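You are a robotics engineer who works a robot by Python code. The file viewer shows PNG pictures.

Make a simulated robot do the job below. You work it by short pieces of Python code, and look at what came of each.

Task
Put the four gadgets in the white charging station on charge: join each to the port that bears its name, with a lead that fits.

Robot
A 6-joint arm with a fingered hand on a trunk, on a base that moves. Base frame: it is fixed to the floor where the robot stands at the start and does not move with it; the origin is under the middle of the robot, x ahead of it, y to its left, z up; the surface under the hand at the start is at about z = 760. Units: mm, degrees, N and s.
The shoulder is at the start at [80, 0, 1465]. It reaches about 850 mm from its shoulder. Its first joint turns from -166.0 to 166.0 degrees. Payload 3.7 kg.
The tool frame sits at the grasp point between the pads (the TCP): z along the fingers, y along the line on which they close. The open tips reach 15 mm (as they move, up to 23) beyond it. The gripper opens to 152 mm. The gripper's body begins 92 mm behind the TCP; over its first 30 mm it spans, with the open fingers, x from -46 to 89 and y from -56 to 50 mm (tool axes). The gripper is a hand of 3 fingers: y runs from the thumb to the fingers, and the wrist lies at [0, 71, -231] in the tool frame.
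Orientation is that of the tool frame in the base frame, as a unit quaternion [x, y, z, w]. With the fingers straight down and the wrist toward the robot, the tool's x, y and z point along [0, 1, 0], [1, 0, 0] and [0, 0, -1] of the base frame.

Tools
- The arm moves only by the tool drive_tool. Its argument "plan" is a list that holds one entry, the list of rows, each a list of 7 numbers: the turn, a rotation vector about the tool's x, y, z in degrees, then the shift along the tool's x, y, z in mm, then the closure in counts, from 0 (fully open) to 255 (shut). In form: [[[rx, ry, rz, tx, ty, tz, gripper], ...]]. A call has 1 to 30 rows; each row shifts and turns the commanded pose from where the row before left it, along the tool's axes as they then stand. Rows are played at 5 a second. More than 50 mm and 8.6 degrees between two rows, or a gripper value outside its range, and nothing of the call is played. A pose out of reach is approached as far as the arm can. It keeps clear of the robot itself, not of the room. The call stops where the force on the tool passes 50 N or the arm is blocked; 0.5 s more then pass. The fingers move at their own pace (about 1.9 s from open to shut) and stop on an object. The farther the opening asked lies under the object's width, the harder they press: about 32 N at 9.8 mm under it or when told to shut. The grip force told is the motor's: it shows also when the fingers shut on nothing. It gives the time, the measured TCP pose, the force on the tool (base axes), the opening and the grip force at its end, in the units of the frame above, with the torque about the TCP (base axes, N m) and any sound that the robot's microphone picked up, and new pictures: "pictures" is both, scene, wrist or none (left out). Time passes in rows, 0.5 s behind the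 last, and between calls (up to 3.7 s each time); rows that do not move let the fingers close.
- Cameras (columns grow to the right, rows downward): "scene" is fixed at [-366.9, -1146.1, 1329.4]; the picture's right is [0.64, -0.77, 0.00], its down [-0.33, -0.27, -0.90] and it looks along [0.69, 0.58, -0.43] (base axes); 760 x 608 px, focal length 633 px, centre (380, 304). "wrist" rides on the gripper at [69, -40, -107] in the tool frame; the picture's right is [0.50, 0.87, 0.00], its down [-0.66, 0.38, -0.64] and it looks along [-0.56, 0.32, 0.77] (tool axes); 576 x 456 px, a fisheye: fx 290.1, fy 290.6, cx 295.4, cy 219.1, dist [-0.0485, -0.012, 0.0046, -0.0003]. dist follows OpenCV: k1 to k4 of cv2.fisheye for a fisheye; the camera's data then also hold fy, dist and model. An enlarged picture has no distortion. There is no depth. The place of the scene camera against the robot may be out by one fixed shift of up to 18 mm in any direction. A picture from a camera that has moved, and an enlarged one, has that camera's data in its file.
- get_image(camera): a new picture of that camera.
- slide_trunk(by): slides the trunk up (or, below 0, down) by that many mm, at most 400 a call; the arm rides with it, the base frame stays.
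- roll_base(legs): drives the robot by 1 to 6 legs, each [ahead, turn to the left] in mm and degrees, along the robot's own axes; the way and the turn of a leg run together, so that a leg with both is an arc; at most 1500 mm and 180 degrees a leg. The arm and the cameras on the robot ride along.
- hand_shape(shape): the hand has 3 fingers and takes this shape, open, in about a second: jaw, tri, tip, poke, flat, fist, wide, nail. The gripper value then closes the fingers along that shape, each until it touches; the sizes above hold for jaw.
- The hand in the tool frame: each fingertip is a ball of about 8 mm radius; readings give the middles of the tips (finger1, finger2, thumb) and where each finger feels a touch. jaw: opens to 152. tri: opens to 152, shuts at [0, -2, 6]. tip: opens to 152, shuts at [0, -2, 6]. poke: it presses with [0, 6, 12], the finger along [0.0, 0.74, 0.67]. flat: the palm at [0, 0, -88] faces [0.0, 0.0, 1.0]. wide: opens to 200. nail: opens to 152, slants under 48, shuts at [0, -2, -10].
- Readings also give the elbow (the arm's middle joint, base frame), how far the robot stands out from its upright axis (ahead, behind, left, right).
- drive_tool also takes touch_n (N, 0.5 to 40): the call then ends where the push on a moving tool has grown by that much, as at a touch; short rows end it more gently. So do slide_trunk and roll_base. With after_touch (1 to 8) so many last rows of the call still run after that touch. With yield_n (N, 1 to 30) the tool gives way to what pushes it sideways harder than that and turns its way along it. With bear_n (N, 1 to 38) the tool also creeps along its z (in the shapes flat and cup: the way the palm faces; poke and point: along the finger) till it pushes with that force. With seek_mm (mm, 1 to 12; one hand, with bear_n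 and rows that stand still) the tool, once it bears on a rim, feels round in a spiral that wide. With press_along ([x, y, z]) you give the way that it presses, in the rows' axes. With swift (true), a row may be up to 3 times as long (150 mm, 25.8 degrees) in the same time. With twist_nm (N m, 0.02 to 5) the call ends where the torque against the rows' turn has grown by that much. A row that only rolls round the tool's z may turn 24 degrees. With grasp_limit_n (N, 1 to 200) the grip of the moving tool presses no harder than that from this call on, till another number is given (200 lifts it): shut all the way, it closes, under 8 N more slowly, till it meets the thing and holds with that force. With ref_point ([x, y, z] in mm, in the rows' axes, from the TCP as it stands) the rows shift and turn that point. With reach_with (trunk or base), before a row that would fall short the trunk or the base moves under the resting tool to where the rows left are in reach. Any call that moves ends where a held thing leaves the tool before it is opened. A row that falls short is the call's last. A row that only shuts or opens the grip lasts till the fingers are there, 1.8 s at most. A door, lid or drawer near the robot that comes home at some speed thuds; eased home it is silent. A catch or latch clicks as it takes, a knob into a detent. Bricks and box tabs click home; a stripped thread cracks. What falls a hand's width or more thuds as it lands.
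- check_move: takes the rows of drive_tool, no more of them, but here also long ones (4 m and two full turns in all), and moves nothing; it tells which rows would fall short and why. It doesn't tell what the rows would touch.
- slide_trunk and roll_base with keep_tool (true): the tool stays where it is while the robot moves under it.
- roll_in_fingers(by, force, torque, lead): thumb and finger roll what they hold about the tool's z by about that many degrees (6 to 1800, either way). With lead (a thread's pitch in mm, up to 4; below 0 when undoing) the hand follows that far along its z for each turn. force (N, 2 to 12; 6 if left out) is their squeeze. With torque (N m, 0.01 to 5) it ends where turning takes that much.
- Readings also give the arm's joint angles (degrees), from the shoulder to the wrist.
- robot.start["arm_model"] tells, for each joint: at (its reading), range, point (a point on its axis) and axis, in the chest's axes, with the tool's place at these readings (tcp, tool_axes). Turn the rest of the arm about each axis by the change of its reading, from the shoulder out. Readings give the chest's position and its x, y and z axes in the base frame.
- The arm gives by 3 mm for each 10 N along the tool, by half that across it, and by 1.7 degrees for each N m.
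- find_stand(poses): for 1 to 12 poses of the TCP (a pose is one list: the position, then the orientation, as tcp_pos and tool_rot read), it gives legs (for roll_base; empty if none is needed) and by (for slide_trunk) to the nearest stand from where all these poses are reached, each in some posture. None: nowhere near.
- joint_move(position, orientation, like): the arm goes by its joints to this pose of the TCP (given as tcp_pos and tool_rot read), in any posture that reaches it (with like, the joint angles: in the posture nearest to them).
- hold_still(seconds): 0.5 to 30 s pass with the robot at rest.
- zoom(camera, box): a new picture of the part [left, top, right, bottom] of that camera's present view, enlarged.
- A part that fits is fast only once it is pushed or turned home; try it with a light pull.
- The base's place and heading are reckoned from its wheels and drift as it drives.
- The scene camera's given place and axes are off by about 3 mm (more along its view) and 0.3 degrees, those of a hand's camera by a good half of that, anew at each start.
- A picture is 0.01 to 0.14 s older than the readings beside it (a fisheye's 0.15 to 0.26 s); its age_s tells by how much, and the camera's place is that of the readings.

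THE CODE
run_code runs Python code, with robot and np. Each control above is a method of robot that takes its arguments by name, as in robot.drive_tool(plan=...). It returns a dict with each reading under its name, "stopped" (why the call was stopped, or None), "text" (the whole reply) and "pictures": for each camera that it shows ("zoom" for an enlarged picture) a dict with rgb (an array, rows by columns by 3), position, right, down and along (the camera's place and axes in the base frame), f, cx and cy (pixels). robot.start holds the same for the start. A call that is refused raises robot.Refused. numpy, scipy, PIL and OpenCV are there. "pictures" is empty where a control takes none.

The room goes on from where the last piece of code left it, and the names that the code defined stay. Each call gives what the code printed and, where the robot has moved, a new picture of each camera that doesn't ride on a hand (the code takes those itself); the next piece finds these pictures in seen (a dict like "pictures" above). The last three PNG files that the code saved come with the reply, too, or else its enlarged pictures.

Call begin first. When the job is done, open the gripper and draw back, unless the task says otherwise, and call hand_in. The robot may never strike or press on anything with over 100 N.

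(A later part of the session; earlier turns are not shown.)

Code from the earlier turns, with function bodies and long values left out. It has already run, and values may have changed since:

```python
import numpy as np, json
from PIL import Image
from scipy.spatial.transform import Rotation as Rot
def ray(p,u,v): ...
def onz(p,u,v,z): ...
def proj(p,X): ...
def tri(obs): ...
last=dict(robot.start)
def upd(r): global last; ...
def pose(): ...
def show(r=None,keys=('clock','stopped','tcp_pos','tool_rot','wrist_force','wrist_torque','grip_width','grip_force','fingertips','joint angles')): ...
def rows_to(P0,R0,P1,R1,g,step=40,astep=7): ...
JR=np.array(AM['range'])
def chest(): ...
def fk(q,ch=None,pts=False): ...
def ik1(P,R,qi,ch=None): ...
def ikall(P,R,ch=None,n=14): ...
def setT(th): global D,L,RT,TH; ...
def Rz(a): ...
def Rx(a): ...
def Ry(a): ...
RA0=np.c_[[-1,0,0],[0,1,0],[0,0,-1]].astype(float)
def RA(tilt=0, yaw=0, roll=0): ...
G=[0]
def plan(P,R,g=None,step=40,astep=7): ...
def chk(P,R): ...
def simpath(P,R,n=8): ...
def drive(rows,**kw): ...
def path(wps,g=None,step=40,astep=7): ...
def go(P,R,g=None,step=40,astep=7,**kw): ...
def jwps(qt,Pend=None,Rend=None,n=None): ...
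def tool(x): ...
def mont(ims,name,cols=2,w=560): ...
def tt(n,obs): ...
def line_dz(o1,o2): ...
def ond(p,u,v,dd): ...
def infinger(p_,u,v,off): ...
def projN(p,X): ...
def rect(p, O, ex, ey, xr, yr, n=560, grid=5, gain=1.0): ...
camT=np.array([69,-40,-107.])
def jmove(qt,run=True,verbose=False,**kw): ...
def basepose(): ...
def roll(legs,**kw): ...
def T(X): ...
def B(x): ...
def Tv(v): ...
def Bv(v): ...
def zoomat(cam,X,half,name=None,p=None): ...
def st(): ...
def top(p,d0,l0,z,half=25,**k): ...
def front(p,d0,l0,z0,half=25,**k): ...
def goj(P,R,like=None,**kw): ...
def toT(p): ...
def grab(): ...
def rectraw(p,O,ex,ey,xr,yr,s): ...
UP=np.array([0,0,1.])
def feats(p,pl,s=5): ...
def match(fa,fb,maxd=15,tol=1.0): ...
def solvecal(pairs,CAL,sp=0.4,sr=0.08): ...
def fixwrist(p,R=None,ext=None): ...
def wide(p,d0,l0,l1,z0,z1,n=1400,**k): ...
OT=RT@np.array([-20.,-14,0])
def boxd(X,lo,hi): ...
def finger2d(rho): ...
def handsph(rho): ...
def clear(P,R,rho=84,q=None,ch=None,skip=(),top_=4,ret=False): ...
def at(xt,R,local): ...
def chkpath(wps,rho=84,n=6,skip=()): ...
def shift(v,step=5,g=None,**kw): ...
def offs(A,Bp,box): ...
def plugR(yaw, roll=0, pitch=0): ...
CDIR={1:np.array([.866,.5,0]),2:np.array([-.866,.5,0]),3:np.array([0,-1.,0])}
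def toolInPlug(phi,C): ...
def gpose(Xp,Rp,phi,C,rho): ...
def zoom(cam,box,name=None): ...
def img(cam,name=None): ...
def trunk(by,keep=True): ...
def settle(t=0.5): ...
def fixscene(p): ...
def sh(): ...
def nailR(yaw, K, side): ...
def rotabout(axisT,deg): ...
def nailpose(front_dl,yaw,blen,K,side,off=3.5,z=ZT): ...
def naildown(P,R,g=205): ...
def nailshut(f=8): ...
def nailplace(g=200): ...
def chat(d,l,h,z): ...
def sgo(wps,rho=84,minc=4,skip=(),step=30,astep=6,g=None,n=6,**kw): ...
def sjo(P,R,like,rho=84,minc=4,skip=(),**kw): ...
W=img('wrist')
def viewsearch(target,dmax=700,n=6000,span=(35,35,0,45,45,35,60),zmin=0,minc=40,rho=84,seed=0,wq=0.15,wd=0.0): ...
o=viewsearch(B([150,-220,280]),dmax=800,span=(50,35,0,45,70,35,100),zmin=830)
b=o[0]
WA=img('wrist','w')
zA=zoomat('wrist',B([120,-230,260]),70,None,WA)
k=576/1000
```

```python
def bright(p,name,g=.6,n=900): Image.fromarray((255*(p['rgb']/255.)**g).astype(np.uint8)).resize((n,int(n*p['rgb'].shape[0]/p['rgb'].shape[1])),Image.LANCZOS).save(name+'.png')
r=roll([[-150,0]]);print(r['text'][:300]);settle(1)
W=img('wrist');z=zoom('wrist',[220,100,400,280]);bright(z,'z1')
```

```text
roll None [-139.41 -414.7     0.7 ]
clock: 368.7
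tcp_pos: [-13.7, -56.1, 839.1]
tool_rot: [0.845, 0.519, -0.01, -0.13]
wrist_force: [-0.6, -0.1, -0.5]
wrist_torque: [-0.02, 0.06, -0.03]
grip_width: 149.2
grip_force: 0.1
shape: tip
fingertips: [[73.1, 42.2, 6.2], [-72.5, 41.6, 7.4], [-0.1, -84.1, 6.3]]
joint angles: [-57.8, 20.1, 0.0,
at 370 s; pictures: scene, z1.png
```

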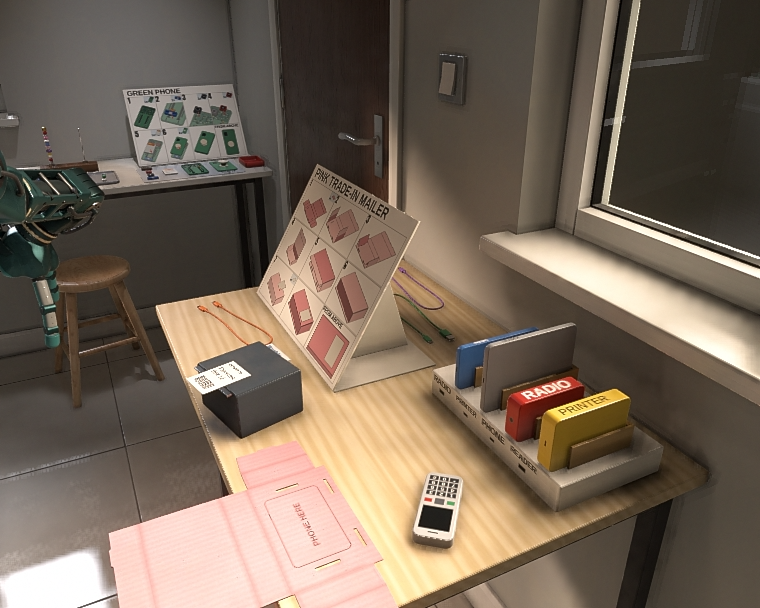

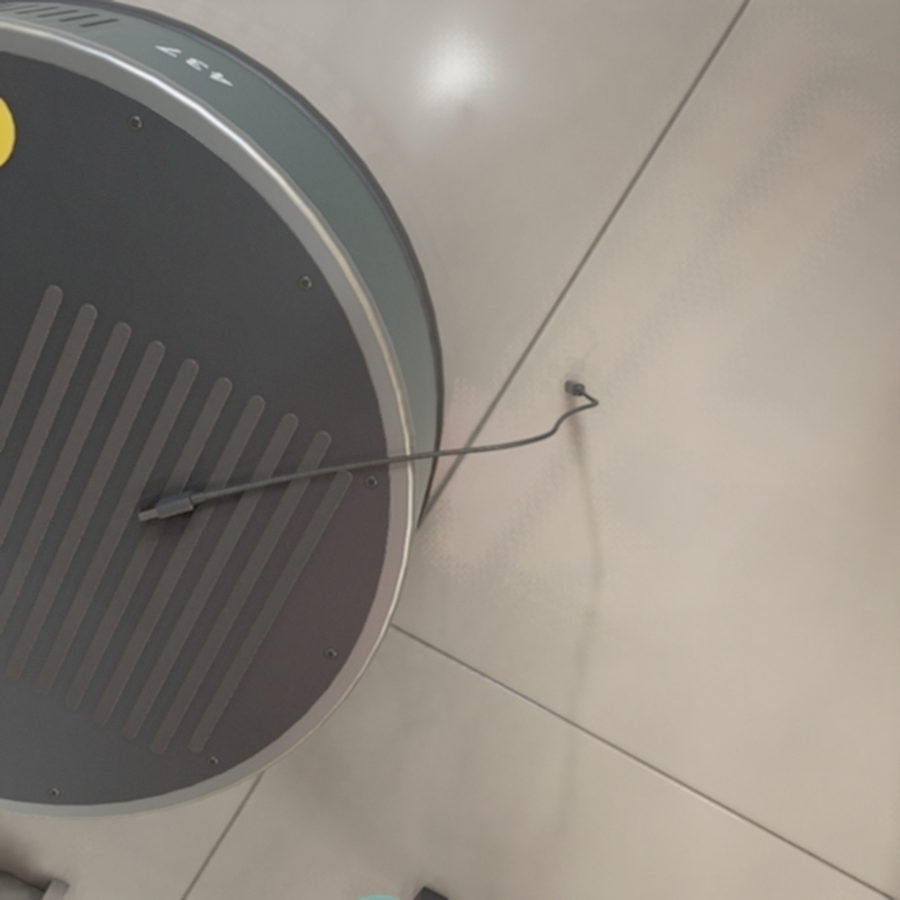

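```python
r=roll([[-200,0]]);settle(1);st()
W=img('wrist');z=zoom('wrist',[220,100,400,280]);bright(z,'z1');z2=zoom('wrist',[300,145,370,215]);bright(z2,'z2');ZB0=z2
print(T(onz(z,575*.64,387*.64,20)))
```

```text
roll None [-338.33 -415.15    0.4 ]
T [-173.61  -46.8   839.8 ] zdir [-0.22  0.13 -0.97] ydir [ 0.97 -0.04 -0.23] F [-0.22  0.01  0.  ] w 149.2 gf 0.0 q [-57.8, 20.1, 0.0, 56.1, 48.7, -99.4, 56.4]
[ -21.86 -243.62   20.  ]
at 373 s; pictures: scene, z1.png, z2.png
```

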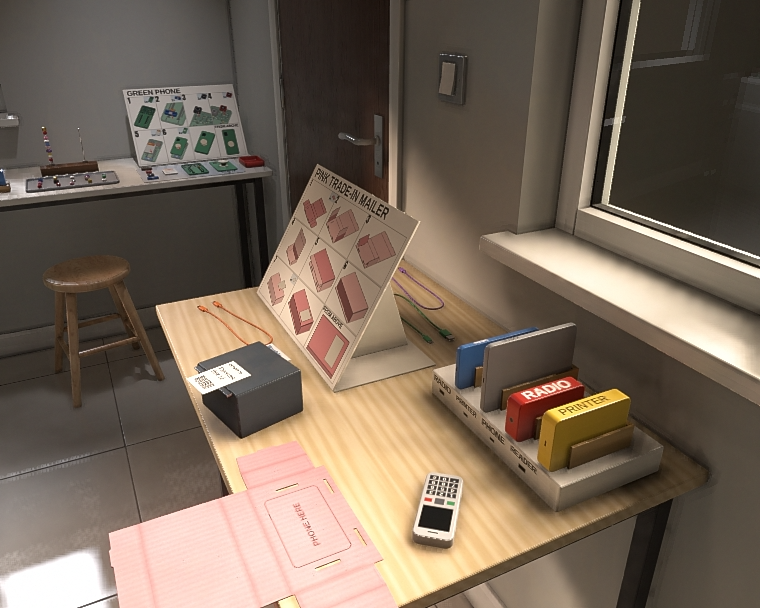

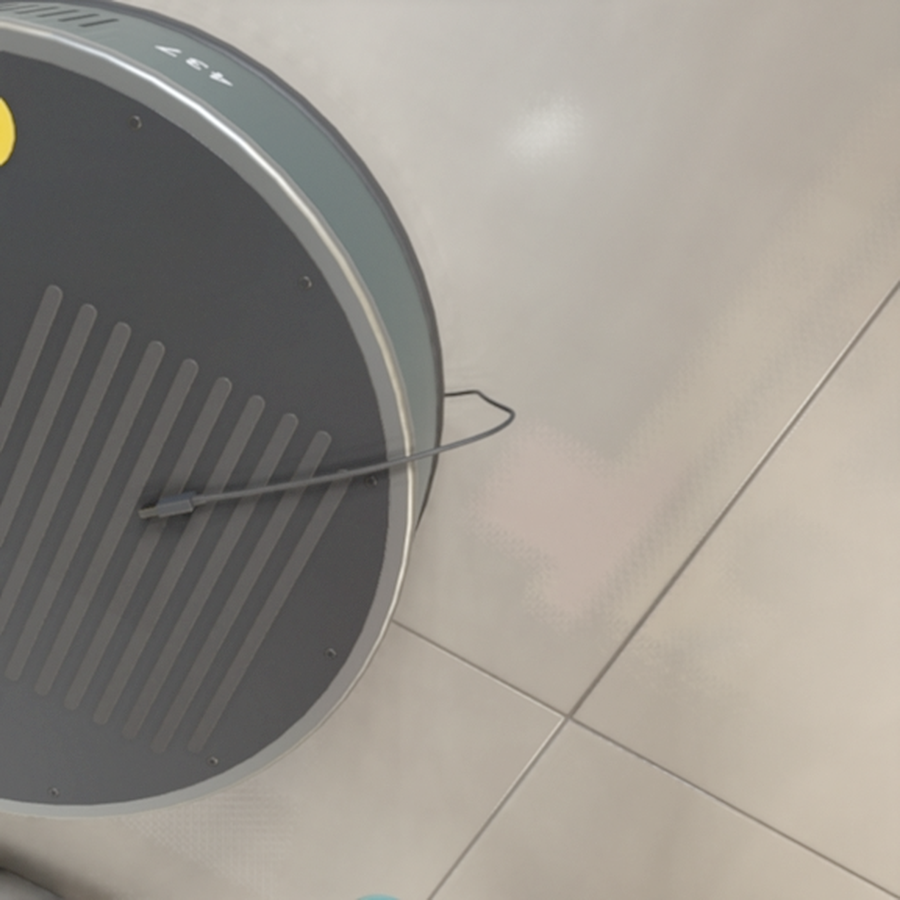

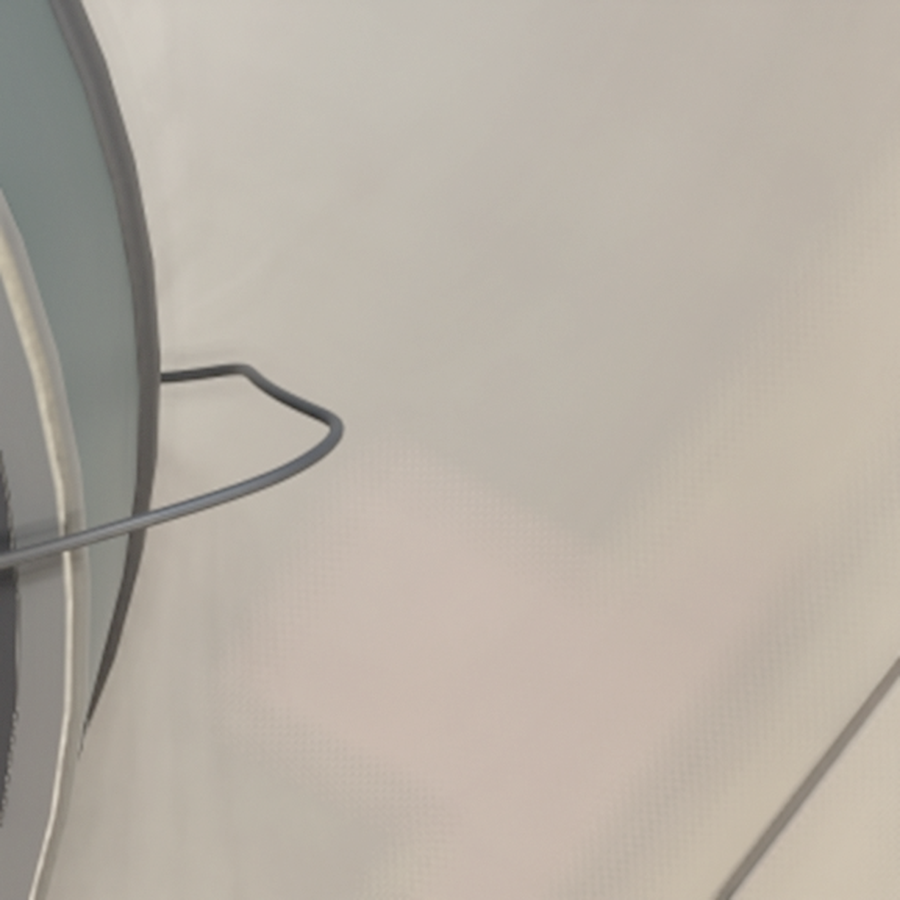

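```python
bc=np.array([*basepose()[:2],0.])
az=np.radians(34);er=np.array([np.cos(az),np.sin(az),0]);et=np.array([-np.sin(az),np.cos(az),0])
print(T(onz(z,400*.64,460*.64,250))-bc,T(onz(z,513*.64,415*.64,180))-bc)
Xb=bc+er*310+[0,0,200]
def handR(zT,cT,K):
    z=Bv(zT)/np.linalg.norm(zT);c=Bv(cT);c=c-z*(c@z);c/=np.linalg.norm(c)
    ct=CDIR[K]/np.linalg.norm(CDIR[K])
    return np.c_[c,np.cross(z,c),z]@np.c_[ct,np.cross([0,0,1],ct),[0,0,1]].T
c0,C0=chest()
for K in (1,2,3):
  for side in (1,-1):
    R=handR(-er*.7-UP*.7,et*side,K)
    for zz in (950,800):
        ch=(np.array([c0[0],c0[1],zz]),C0)
        for q in ikall(B(Xb),R,ch,n=6): print(K,side,zz,q,clear(B(Xb),R,30,q,ch,top_=1))
```

```text
[211.76 143.48 250.  ] [264.91 179.43 180.  ]
1 -1 800 [-34.67  13.28   0.    69.05  18.94 -90.92 157.58] [(277.0, 'mailer', 'upper')]
3 1 800 [ -29.63   29.83    0.     30.94   38.55 -104.25   97.55] [(240.7, 'mailer', 'upper')]
at 373 s; pictures: none, as the robot has not moved
```

```python
Rb=handR(-er*.62-UP*.78,et,3);Pb=B(Xb)-Rb[:,2]*100
ch=(np.array([c0[0],c0[1],790]),C0)
q,e=ik1(Pb,Rb,[-29.63,29.83,0,30.94,38.55,-104.25,97.55],ch);print(q,e,ik1(B(Xb)+Rb[:,2]*15,Rb,q,ch))
G[0]=120
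sgo(jwps(q),rho=84,n=1,minc=30);st()
dz=chest()[0][2]-790
trunk(-dz/2,keep=False);trunk(-dz/2,keep=False);settle();st()
W1=img('wrist');bright(W1,'w',n=1100)
```

```text
[ -30.46   31.76    0.     50.13   43.01 -115.    109.07] 14.887290797067637 (array([ -29.33,   18.61,    0.  ,   54.62,   39.89, -109.15,  101.12]), np.float64(4.0312145473199664e-13))
worst ((222.3, 'table', 'f1.0.0.0'), array([ -24.72, -199.05,  929.72])) ikerr 0.0 q [ -30.46   31.76    0.     50.13   43.01 -115.    109.07]
T [ -23.57 -198.16  930.7 ] zdir [-0.53 -0.35 -0.77] ydir [ 0.55 -0.84  0.  ] F [ 1.07 -0.18 -0.5 ] w 79.9 gf 0.0 q [-30.6, 31.7, 0.0, 50.6, 43.2, -115.1, 109.6]
trunk None 1124.7
trunk None 791.0
T [ -23.58 -197.4   269.  ] zdir [-0.52 -0.35 -0.78] ydir [ 0.55 -0.83  0.  ] F [-0.51 -0.34 -0.3 ] w 79.9 gf 0.0 q [-30.7, 31.6, 0.0, 50.7, 43.2, -115.1, 109.6]
at 387 s; pictures: scene, w.png
```

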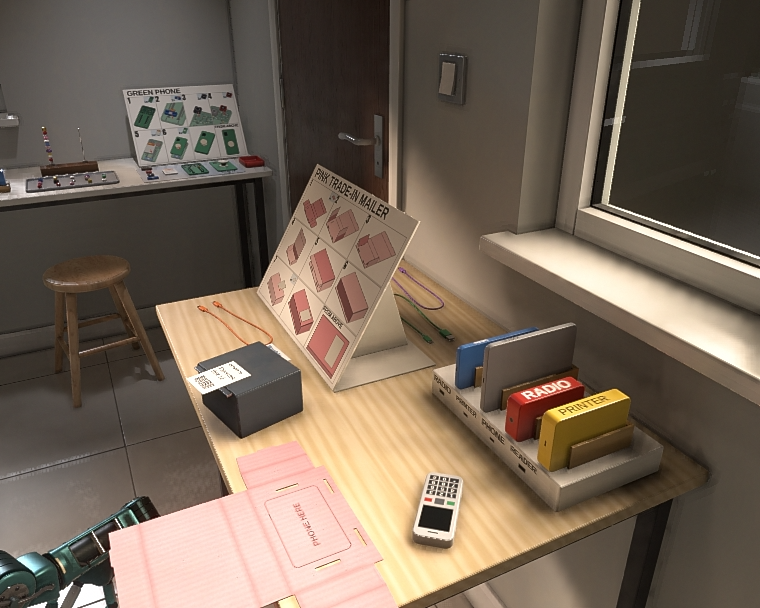

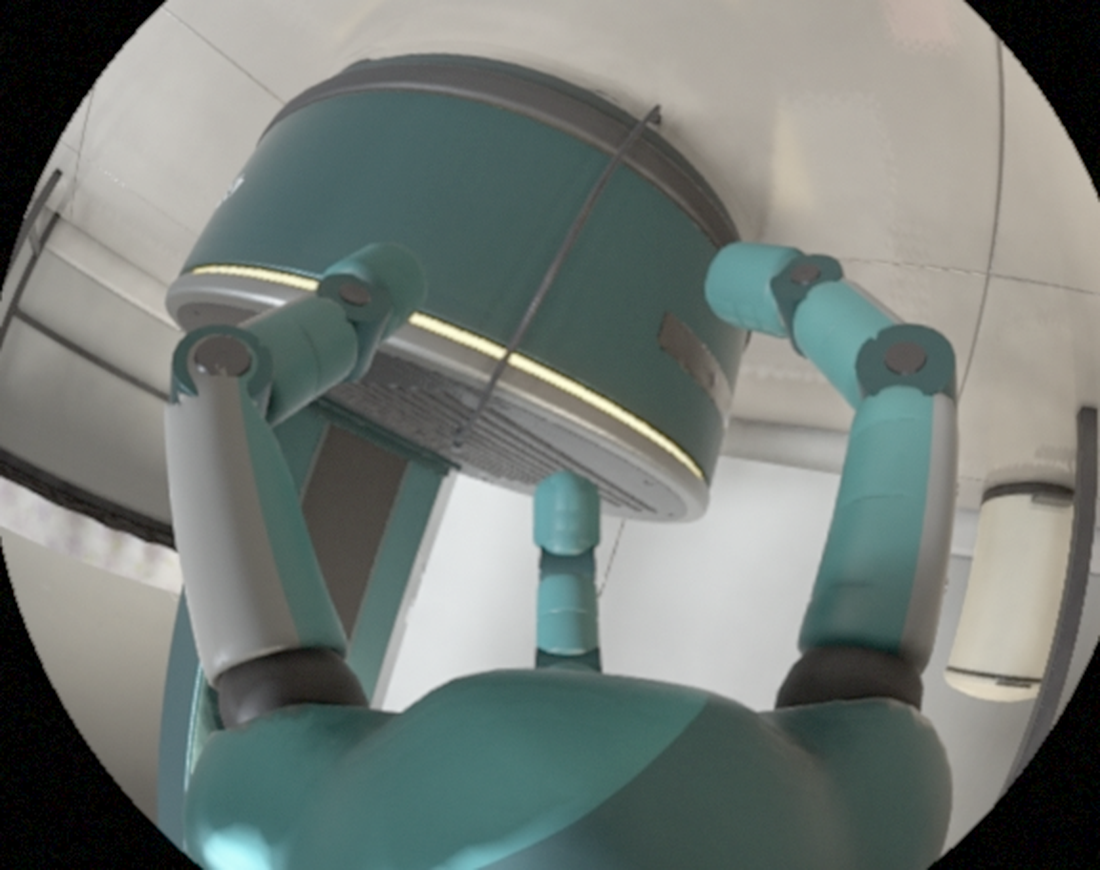

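```python
def densify(pts,n=200):
    pts=np.array(pts,float);s=np.r_[0,np.cumsum(np.linalg.norm(np.diff(pts,axis=0),axis=1))];t=np.linspace(0,s[-1],n)
    return np.c_[np.interp(t,s,pts[:,0]),np.interp(t,s,pts[:,1])]
A_=np.array([(300,480),(400,460),(440,452),(480,438),(505,425),(513,414),(500,405),(478,393),(445,395)])*.64
B_=densify(np.array([(460,440),(490,388),(510,350),(535,303),(560,255),(590,200),(620,155),(650,115),(657,107)])*576/1100)
for a in A_:
    res=[tri([(z,*a),(W1,*b)]) for b in B_];e=np.array([r_[1][0] for r_ in res]);i=e.argmin();X=T(res[i][0])-bc
    print(a,B_[i],e[i],'r',X@er,'t',X@et,'z',X[2])
print('tcp',(T(last['tcp_pos'])-bc)@er,(T(last['tcp_pos'])-bc)@et)
```

```text
[192.  307.2] [248.01 218.03] 0.04 r 193.77420231058701 t -8.842920673052252 z 250.2104929566535
[256.  294.4] [256.17 203.89] 0.03 r 255.40081104874852 t -0.4491024889314296 z 247.4405183914513
[281.6  289.28] [260.   196.68] 0.03 r 279.5834954318754 t 3.0893739982048656 z 246.76562383274472
[307.2  280.32] [272.87 172.34] 0.03 r 302.47887436667577 t 4.944602491928472 z 231.5671226464317
[323.2 272. ] [288.07 143.44] 0.0 r 316.5051805152977 t 5.035262224814527 z 210.85671257256556
[328.32 264.96] [302.54 116.48] 0.01 r 320.3096697925194 t 3.1508751916670223 z 185.539380104924
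[320.  259.2] [317.93  91.25] 0.0 r 309.90196617839916 t -3.6169215470898526 z 145.88626161159993
[305.92 251.52] [342.01  58.33] 0.0 r 289.2795834767653 t -20.370517045742595 z 65.30611527042129
[284.8 252.8] [337.58  63.93] 0.06 r 263.6580696240259 t -25.312038653341656 z 50.143152173314135
tcp 382.59937092917556 4.531154885799714
at 387 s; pictures: none, as the robot has not moved
```

```python
G[0]=188;drive([[0,0,0,0,0,0,188]]*3,grasp_limit_n=8)
Xc=B(bc+er*314+et*5+[0,0,215]);Pc=Xc+Rb[:,2]*12
rows=path([(Pc-Rb[:,2]*50,Rb),(Pc,Rb)],step=6);print(robot.check_move(plan=[rows])['text'])
drive(rows,touch_n=3);settle();sh();X=T(last['tcp_pos'])-bc;print(X@er,X@et,X[2])
W1=img('wrist');bright(W1,'w',n=900)
```

```text
would fall short: row 3, 7 (row 3: joint 5 at its end (1 is at the shoulder); short by 6.0 mm and 0.0 degrees; another posture of the arm reaches the last pose; with reach_with the robot looks for a place from which the rows are in reach)
fingertips at the last pose, as now bent (base frame): [[-185.0, -200.0, 186.0], [-221.0, -206.0, 215.0], [-210.0, -162.0, 201.0]]
STOP: None ['row 3 (row 3: joint 5 at its end (1 is at the shoulder); short by 6.0 mm and 0.0 degrees)']
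T [ -32.37 -202.74  261.4 ] F [-0.02  0.06  0.14] w 39.5 gf 0.0 tips [[23.8, 13.7, 5.6], [-23.9, 14.1, 5.2], [-0.2, -27.7, 6.2]] touch None
372.328589217484 5.022116219086562 261.4
at 390 s; pictures: scene, w.png
```

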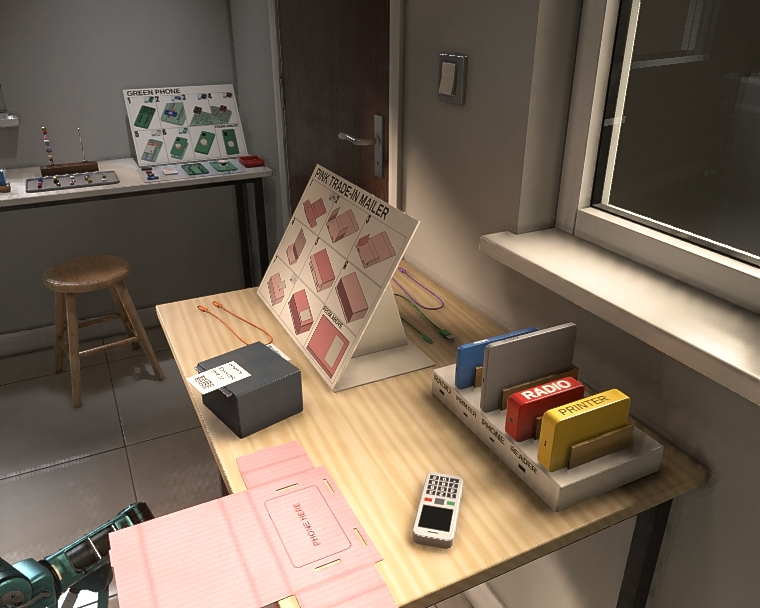

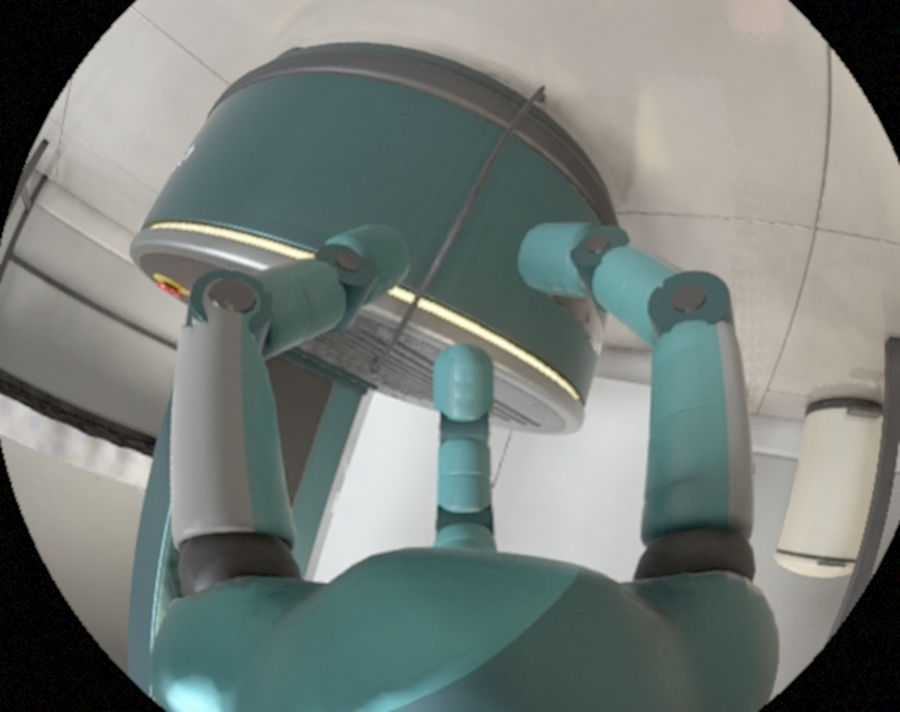

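```python
trunk(35);st()
rows=path([(Pc-Rb[:,2]*50,Rb),(Pc,Rb)],step=6);t=robot.check_move(plan=[rows])['text'];print(t)
if t.startswith('every'):
    drive(rows,touch_n=3);settle();sh();X=T(last['tcp_pos'])-bc;print(X@er,X@et,X[2])
W1=img('wrist');bright(W1,'w',n=900)
```

```text
trunk None 824.6
T [ -32.65 -202.86  261.5 ] zdir [-0.52 -0.35 -0.78] ydir [ 0.55 -0.83  0.  ] F [-0.67  0.03  0.5 ] w 39.5 gf 0.0 q [-30.7, 33.5, 0.0, 37.8, 40.4, -106.9, 101.7]
every row is in reach
fingertips at the last pose, as now bent (base frame): [[-183.0, -199.0, 187.0], [-220.0, -205.0, 216.0], [-209.0, -161.0, 201.0]]
T [ -86.94 -238.75  206.4 ] F [ 0.42 -0.18  0.16] w 39.5 gf 0.0 tips [[23.8, 13.7, 5.6], [-23.9, 14.1, 5.2], [-0.2, -27.7, 6.2]] touch None
306.95045364716043 5.6849807213729235 206.4
at 396 s; pictures: scene, w.png
```

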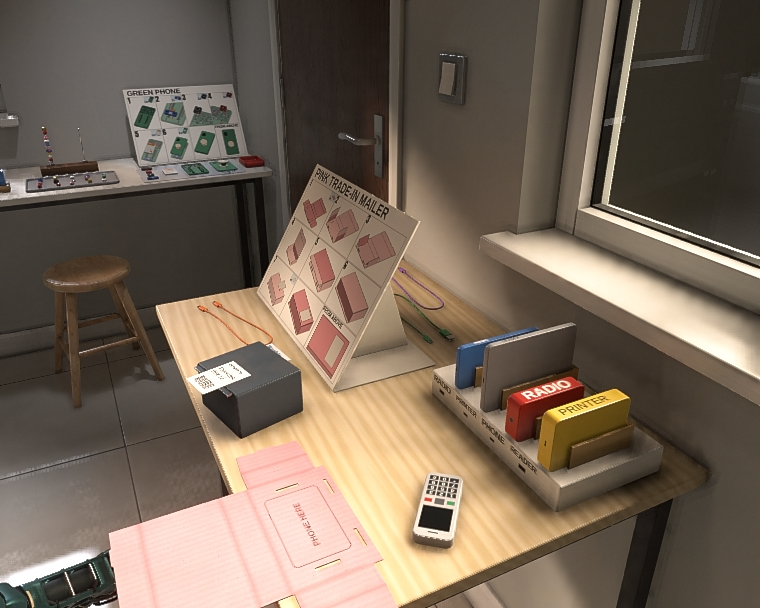

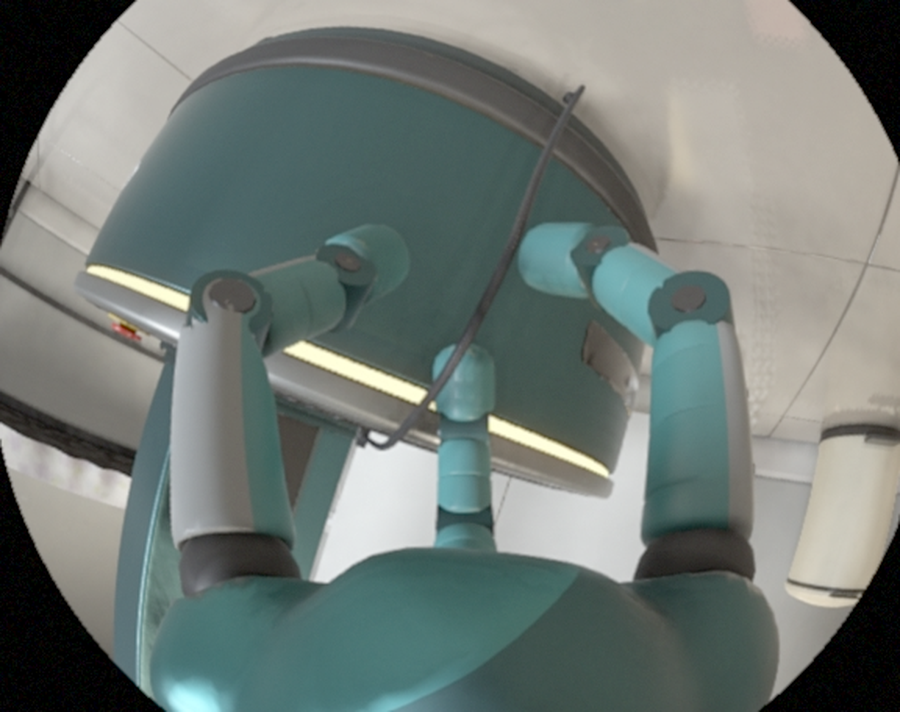

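```python
G[0]=255;drive([[0,0,0,0,0,0,255]]*4,grasp_limit_n=15);settle();sh()
Wa=img('wrist')
shift(er*35+[0,0,25],step=5,touch_n=4);settle();sh();Wb=img('wrist')
r=upd(robot.slide_trunk(by=80,touch_n=4));print(r['stopped']);settle();sh();Wc=img('wrist')
mont([Wa,Wb,Wc],'m',w=640)
```

```text
T [ -86.94 -238.75  206.4 ] F [-0.17 -0.01  0.01] w 0.0 gf 15.4 tips [[6.2, 2.7, 8.8], [-5.7, 3.2, 7.4], [-0.4, -6.4, 7.7]] touch None
T [ -57.64 -220.23  232.6 ] F [-0.09  0.18 -0.12] w 0.0 gf 14.8 tips [[6.2, 2.7, 8.8], [-5.7, 3.2, 7.4], [-0.4, -6.4, 7.7]] touch None
None
T [ -58.33 -218.68  312.3 ] F [ 0.17  0.06 -0.3 ] w 0.0 gf 14.8 tips [[6.2, 2.7, 8.8], [-5.7, 3.2, 7.4], [-0.4, -6.4, 7.7]] touch None
at 411 s; pictures: scene, m.png
```

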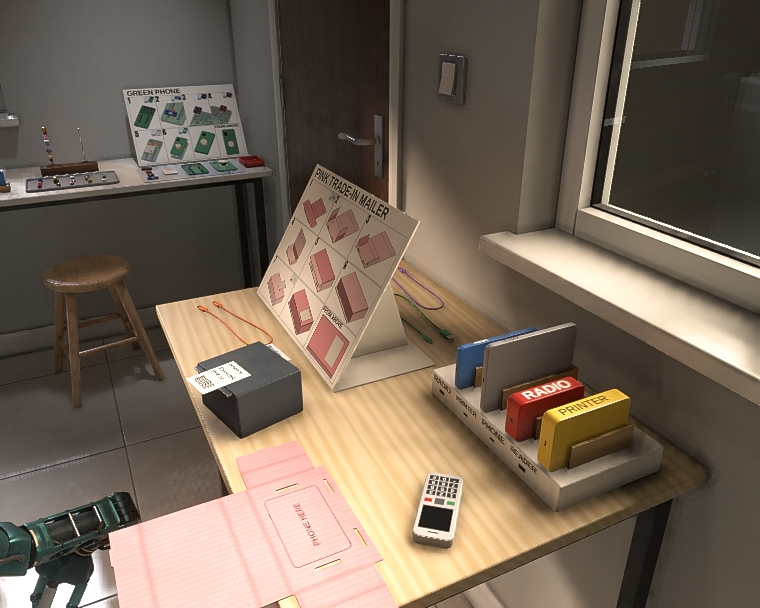

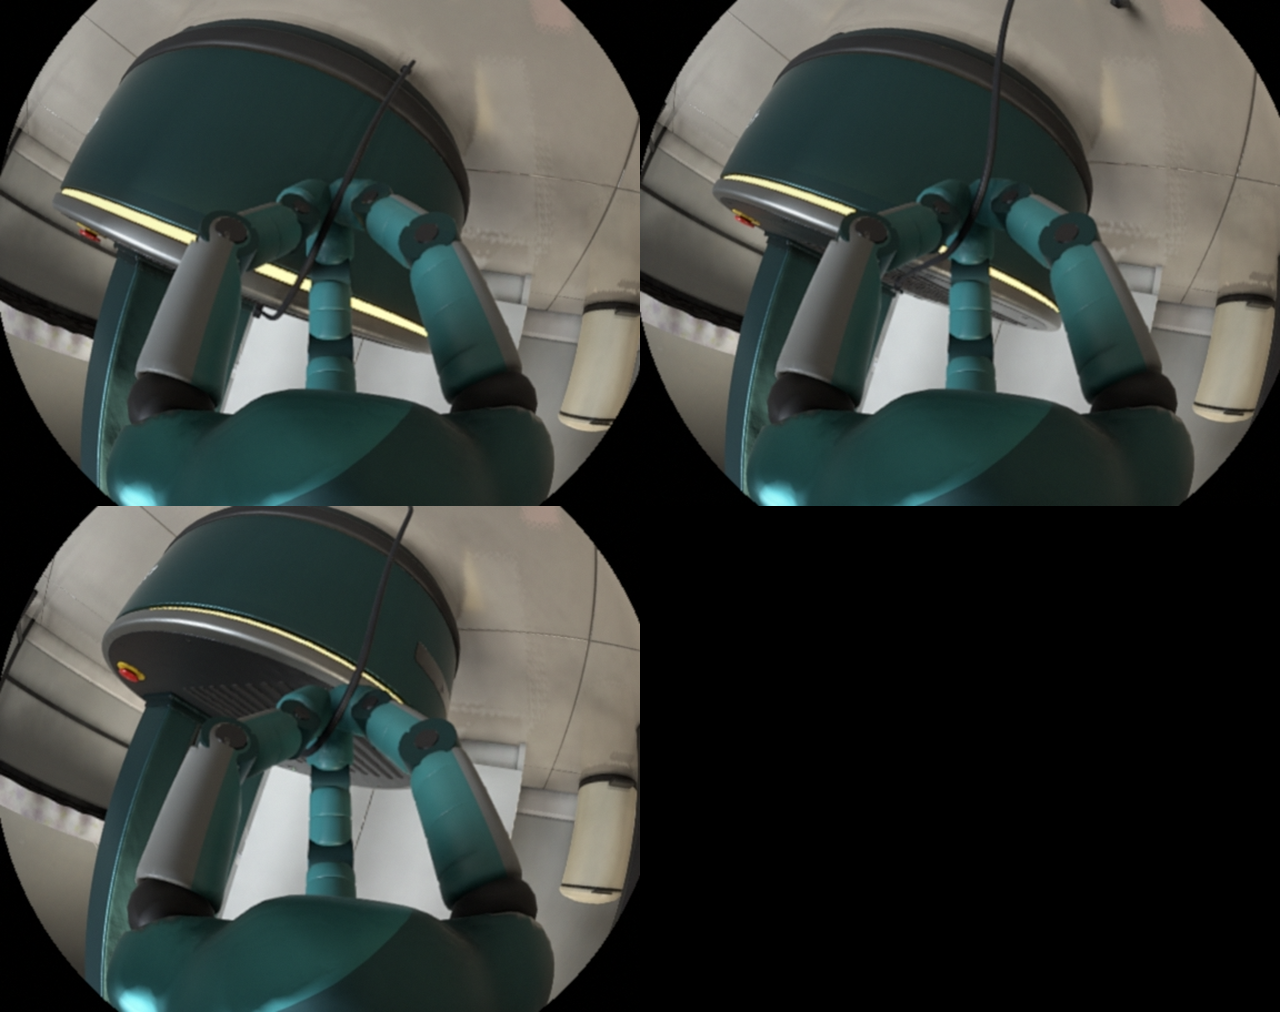

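```python
r=upd(robot.slide_trunk(by=150,touch_n=5));print(r['stopped'])
P,R=pose();R2=handR(-er*.25-UP*.97,et,3);sgo((P+Bv(er*20)+[0,0,20],R2),rho=8,step=8,astep=2.5);st();Wa=img('wrist')
r=upd(robot.slide_trunk(by=380,touch_n=5));print(r['stopped']);settle();st();Wb=img('wrist')
mont([Wa,Wb],'m',w=640)
```

```text
None
worst ((117.4, 'table', 'fore'), array([ -55.42, -217.4 ,  464.83])) ikerr 0.0 q [ -30.07   10.01    0.     83.34   40.91 -105.86   98.92]
T [ -43.26 -209.01  482.4 ] zdir [-0.21 -0.14 -0.97] ydir [ 0.56 -0.83 -0.  ] F [ 0.38 -0.6  -0.1 ] w 0.0 gf 14.9 q [-29.9, 9.8, 0.0, 83.7, 41.1, -106.1, 98.7]
None
T [ -41.12 -208.17  861.6 ] zdir [-0.2  -0.14 -0.97] ydir [ 0.57 -0.82  0.  ] F [ 0.38  0.39 -0.9 ] w 0.0 gf 14.9 q [-30.2, 9.7, 0.0, 84.3, 40.8, -106.2, 99.0]
at 449 s; pictures: scene, m.png
```

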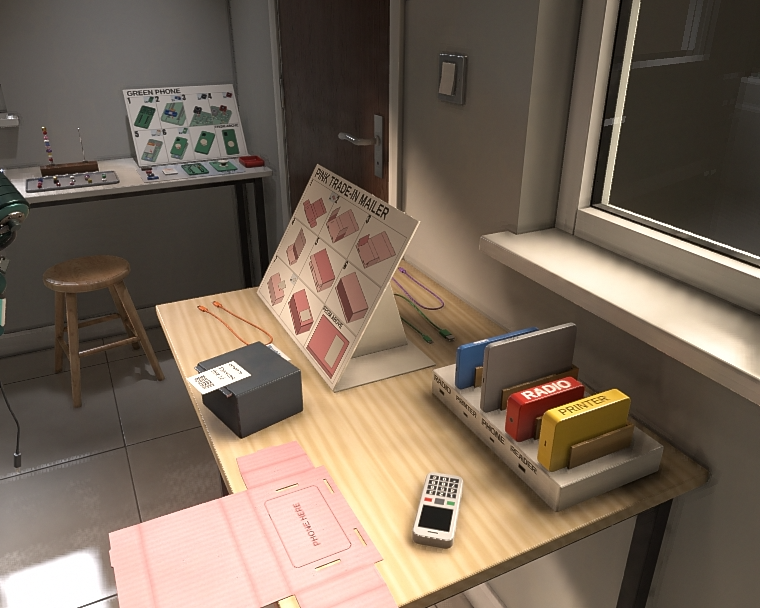

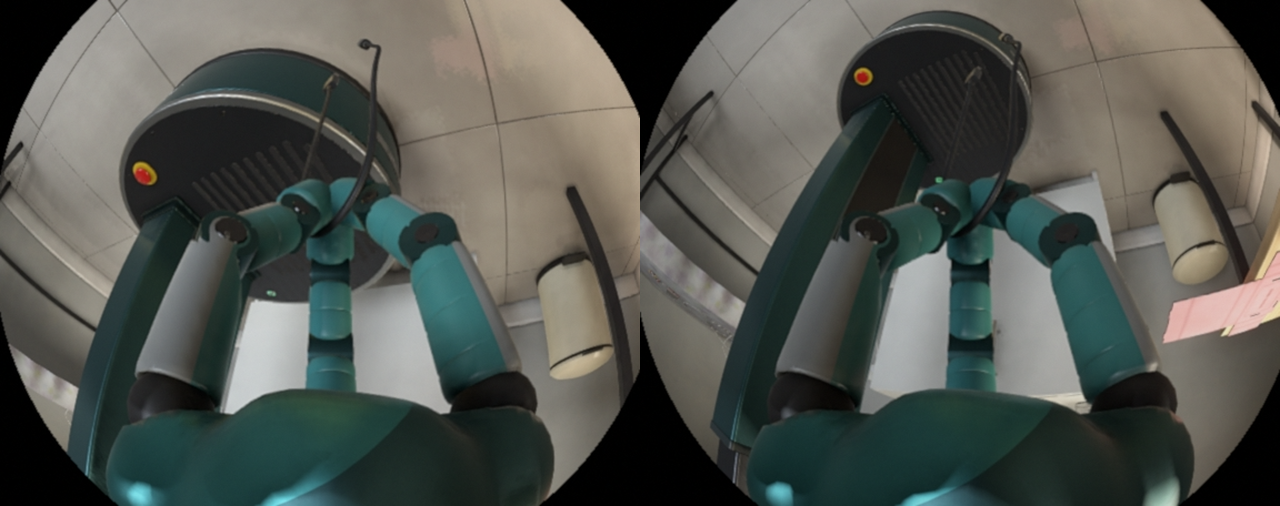

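```python
trunk(35,keep=False)
ch=chat(30,-430,0,1470)
for yw in (-60,-90,-120,-150):
  for tl in (0,25):
    for pos in ([520,-520,1130],[400,-540,800]):
        R=RT@Ry(-tl)@Rz(yw)@RA0;q,e=ik1(B(pos),R,[0,20,0,80,20,-100,50],ch);print(yw,tl,pos,q,round(e,1))
P,R=pose();print(Tv(R[:,0]),Tv(RA(0,yaw=-90)[:,0]))
```

```text
trunk None 1471.6
-60 0 [520, -520, 1130] [   7.78   74.31    0.      2.    -25.24 -115.    -42.51] 96.5
-60 0 [400, -540, 800] [  12.03   15.27    0.     55.46  -26.04 -101.42  -40.15] 0.0
-60 25 [520, -520, 1130] [  11.97   12.07    0.    114.76  -24.5  -115.    -53.42] 112.8
-60 25 [400, -540, 800] [ 16.79  -3.9    0.    81.06 -21.27 -82.63 -38.7 ] 0.0
-90 0 [520, -520, 1130] [  11.46   72.45    0.      2.     -8.14 -115.    -13.58] 105.1
-90 0 [400, -540, 800] [  16.99   19.53    0.     48.73  -11.3  -106.69  -16.47] 0.0
-90 25 [520, -520, 1130] [  14.86    9.49    0.    111.53   -3.31 -115.    -17.21] 148.1
-90 25 [400, -540, 800] [ 23.24  -0.69   0.    78.5   -5.86 -91.64 -22.7 ] 0.0
-120 0 [520, -520, 1130] [  13.84   72.66    0.      2.     11.41 -115.     19.01] 103.6
-120 0 [400, -540, 800] [  22.51   20.3     0.     47.45    5.04 -107.45    7.26] 0.0
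-120 25 [520, -520, 1130] [  15.89   10.      0.    111.39   20.41 -115.     22.48] 144.4
-120 25 [400, -540, 800] [ 30.4    1.02   0.    75.61  10.76 -95.46  -5.48] 0.0
-150 0 [520, -520, 1130] [  17.92   74.69    0.      2.     27.68 -115.     46.77] 96.9
-150 0 [400, -540, 800] [  27.78   17.24    0.     52.4    20.69 -104.09   31.01] 0.0
-150 25 [520, -520, 1130] [  19.85   13.58    0.    113.76   41.68 -115.     59.3 ] 101.1
-150 25 [400, -540, 800] [ 37.35   0.92   0.    73.16  27.61 -94.15  12.03] 0.0
[ 0.8   0.55 -0.24] [-0.  1.  0.]
at 450 s; pictures: scene
```

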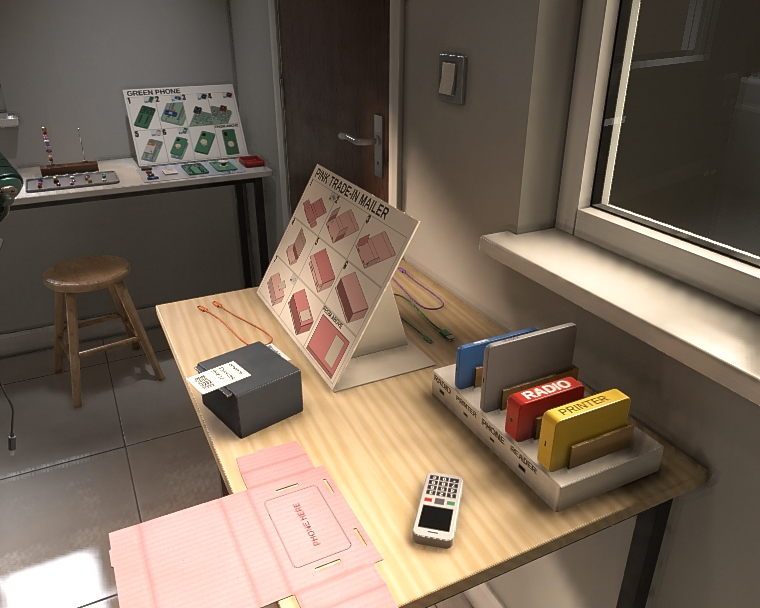

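```python
for q in ([5,30,0,90,41,-106,99],[5,30,0,100,41,-106,99],[15,25,0,110,41,-106,99],[15,25,0,105,41,-112,99],[15,20,0,115,41,-112,99]):
    P,R=fk(np.array(q,float),ch);print(q,T(P),Tv(R[:,2]),Tv(R[:,0]))
```

```text
[5, 30, 0, 90, 41, -106, 99] [ 603.43 -405.45 1065.2 ] [ 0.21 -0.03 -0.98] [ 0.98 -0.02  0.21]
[5, 30, 0, 100, 41, -106, 99] [ 621.   -406.98 1117.22] [ 0.37 -0.05 -0.93] [ 0.93 -0.02  0.37]
[15, 25, 0, 110, 41, -106, 99] [ 598.22 -490.97 1127.75] [ 0.44 -0.13 -0.89] [ 0.87 -0.17  0.45]
[15, 25, 0, 105, 41, -112, 99] [ 571.4  -489.92 1092.19] [ 0.28 -0.12 -0.95] [ 0.95 -0.12  0.3 ]
[15, 20, 0, 115, 41, -112, 99] [ 551.93 -484.7  1103.16] [ 0.36 -0.14 -0.92] [ 0.92 -0.12  0.38]
at 450 s; pictures: none, as the robot has not moved
```

```python
qt=np.array([21,19,0,115,41,-111,99.])
w=jwps(np.array([-30,19,0,115,41,-111,99.]));sgo(w,rho=8,n=1,step=12,astep=2.5)
sgo(jwps(qt),rho=8,n=1,step=12,astep=2.5);st()
roll([[170,0]]);roll([[170,0]]);settle(2);st()
W=img('wrist','w');s=zoom('scene',[280,150,600,480],'z1')
```

```text
worst ((265.3, 'disp', 'f1.1.1.0'), array([ -17.43, -194.87,  921.46])) ikerr 0.0 q [ -30.   19.    0.  115.   41. -111.   99.]
worst ((250.2, 'label', 'f2.0.0.0'), array([ 180.42, -404.42, 1098.31])) ikerr 0.0 q [  21.   19.    0.  115.   41. -111.   99.]
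T [ 169.93 -509.36 1097.6 ] zdir [ 0.35 -0.16 -0.92] ydir [-0.26 -0.96  0.07] F [ 0.51 -0.65  0.4 ] w 0.0 gf 14.5 q [21.1, 19.1, 0.0, 114.9, 41.6, -111.2, 98.9]
roll None [-170.08 -413.69    0.3 ]
roll None [  -2.19 -413.37   -0.2 ]
T [ 510.62 -509.94 1098.1 ] zdir [ 0.34 -0.16 -0.93] ydir [-0.26 -0.96  0.07] F [-0.24  0.55 -0.3 ] w 0.0 gf 15.0 q [21.1, 19.1, 0.0, 114.9, 41.5, -111.3, 98.9]
at 471 s; pictures: scene, w.png, z1.png
```

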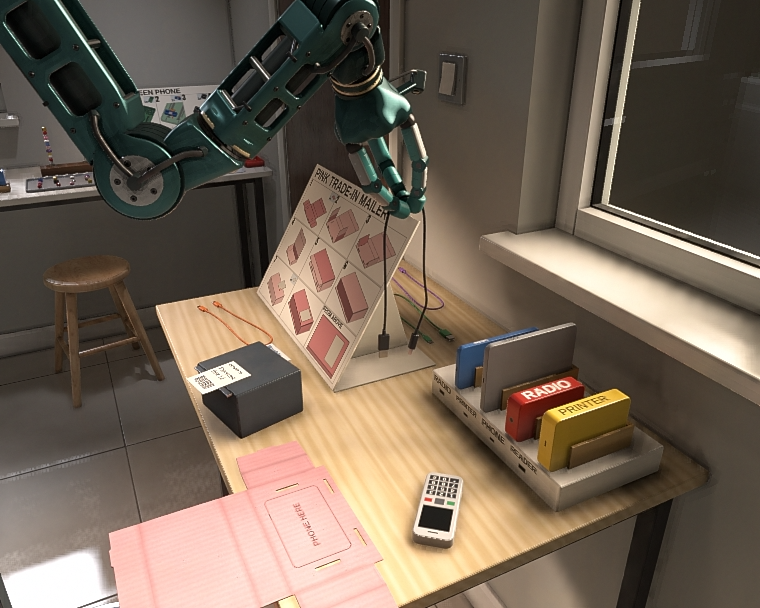

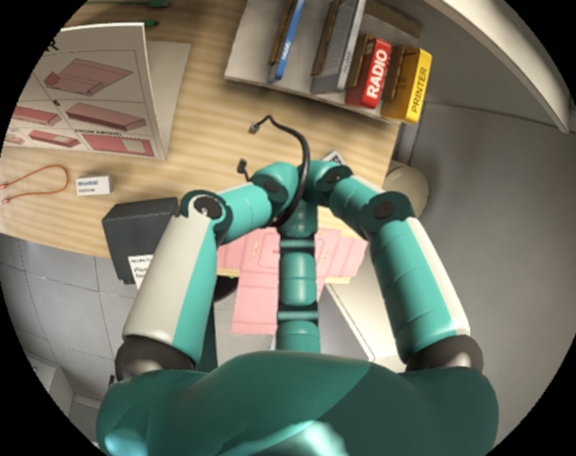

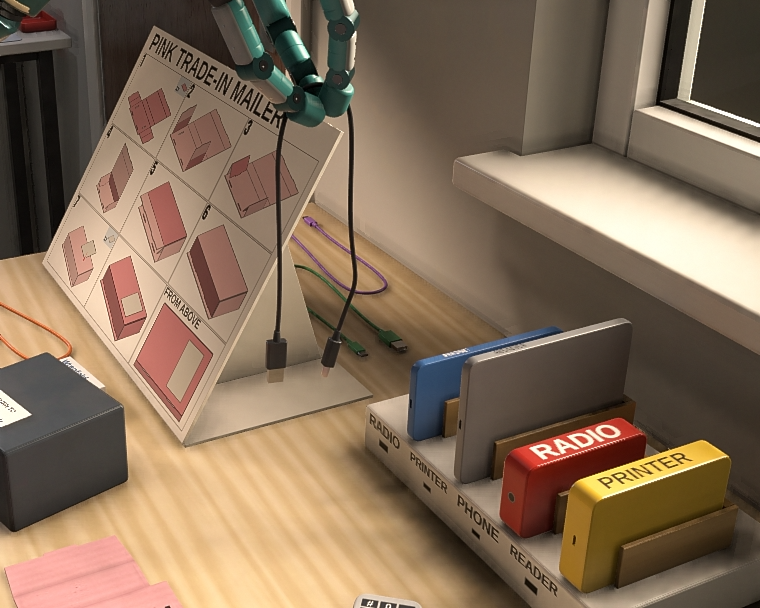

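```python
zz=zoom('wrist',[210,10,430,230])
mont([top(zz,590,-600,803,half=190,n=900,grid=20)],'m',cols=1,w=900)
s=zoom('scene',[360,310,440,374],'z1')
```

```text
at 471 s; pictures: m.png, z1.png
```

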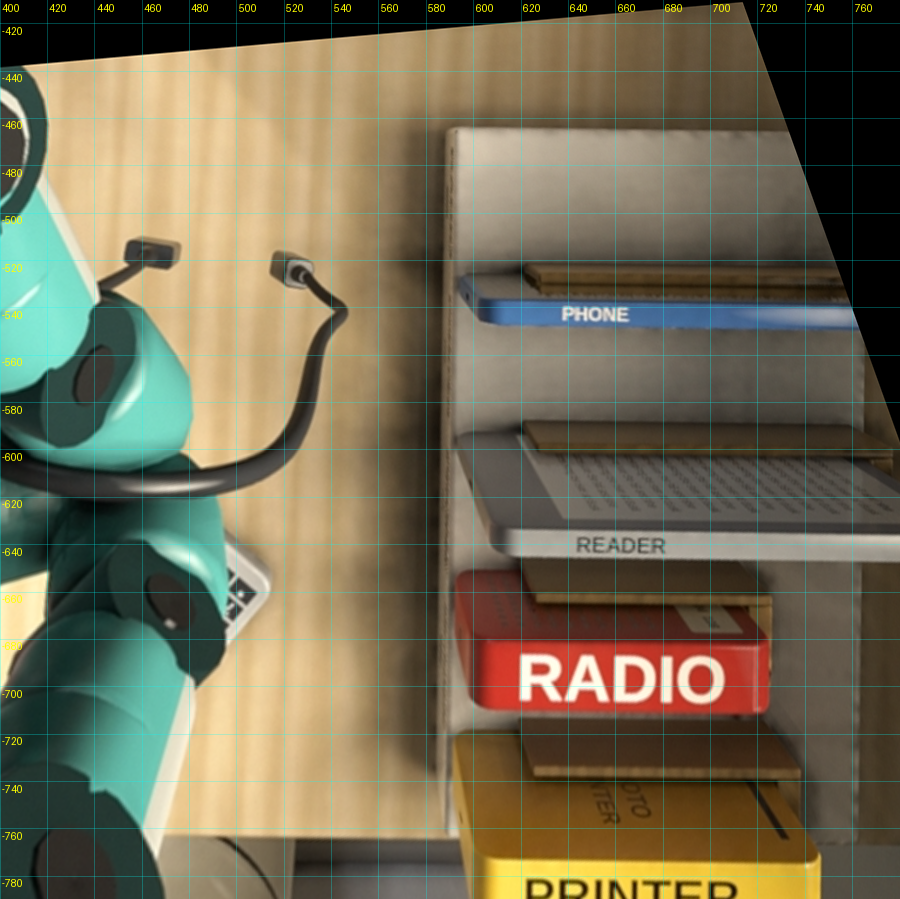

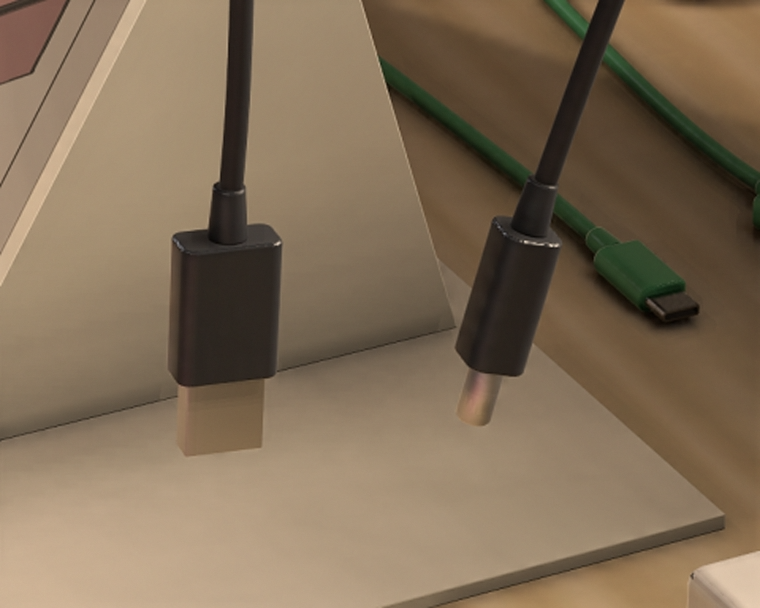

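```python
OT=OT+Bv([1,-9,0])
q=np.array(last['joint angles'])
for pos,tl,yw in (([520,-510,1100],15,130),([540,-515,1090],15,105),([600,-520,1060],15,105),([480,-520,1000],10,105),([380,-520,850],5,108),([370,-520,790],0,110)):
    R=RT@Ry(-tl)@Rz(yw)@RA0;q,e=ik1(B(pos),R,q);print(pos,q,round(e,1),clear(B(pos),R,8,q,top_=2))
```

```text
[520, -510, 1100] [ 24.63  18.85   0.   112.94  41.19 -94.58 129.46] 0.0 [(144.2, 'sign', 'f3.0.1.0'), (196.1, 'gREADER', 'f1.0.0.0')]
[540, -515, 1090] [ 20.99  17.21   0.   112.08  26.56 -80.58 150.17] 0.0 [(143.4, 'sign', 'f3.0.0.7'), (179.6, 'gREADER', 'f1.0.0.0')]
[600, -520, 1060] [ 18.68  23.75   0.    94.09  26.18 -69.46 146.7 ] 0.0 [(116.6, 'sign', 'f2.1.0.3'), (142.3, 'gREADER', 'f1.0.0.0')]
[480, -520, 1000] [ 24.47   6.03   0.   108.97  28.6  -73.84 141.97] 0.0 [(138.4, 'gREADER', 'f3.0.0.0'), (138.6, 'sign', 'f3.1.1.0')]
[380, -520, 850] [ 32.67  -6.55   0.    92.11  38.37 -58.99 116.35] 0.0 [(53.2, 'disp', 'f2.0.1.0'), (72.5, 'mailer', 'f2.0.0.0')]
[370, -520, 790] [ 31.85  -1.86   0.    75.04  39.27 -53.01 109.54] 0.0 [(12.5, 'mailer', 'f2.0.0.0'), (15.5, 'table', 'f1.0.0.0')]
at 471 s; pictures: none, as the robot has not moved
```

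```python
R=RT@Ry(-15)@Rz(105)@RA0
sgo([(B([520,-510,1100]),RT@Ry(-15)@Rz(130)@RA0),(B([545,-515,1085]),R)],rho=8,step=8,astep=2.5);settle(3);st()
W=img('wrist','w');s=zoom('scene',[370,270,510,382+30],'z1');zw=zoomat('wrist',B([545,-515,850]),70,'z2',W)
```

```text
worst ((137.2, 'sign', 'f3.0.1.0'), array([ 511.35, -502.45, 1098.42])) ikerr 0.0 q [ 20.71  17.45   0.   110.43  26.46 -79.22 149.73]
T [ 545.38 -518.08 1084.  ] zdir [ 0.26  0.   -0.97] ydir [-0.93 -0.27 -0.25] F [-0.38  0.6   0.4 ] w 0.0 gf 14.5 q [21.0, 17.9, 0.0, 110.0, 26.9, -79.7, 149.3]
at 480 s; pictures: scene, w.png, z1.png, z2.png
```

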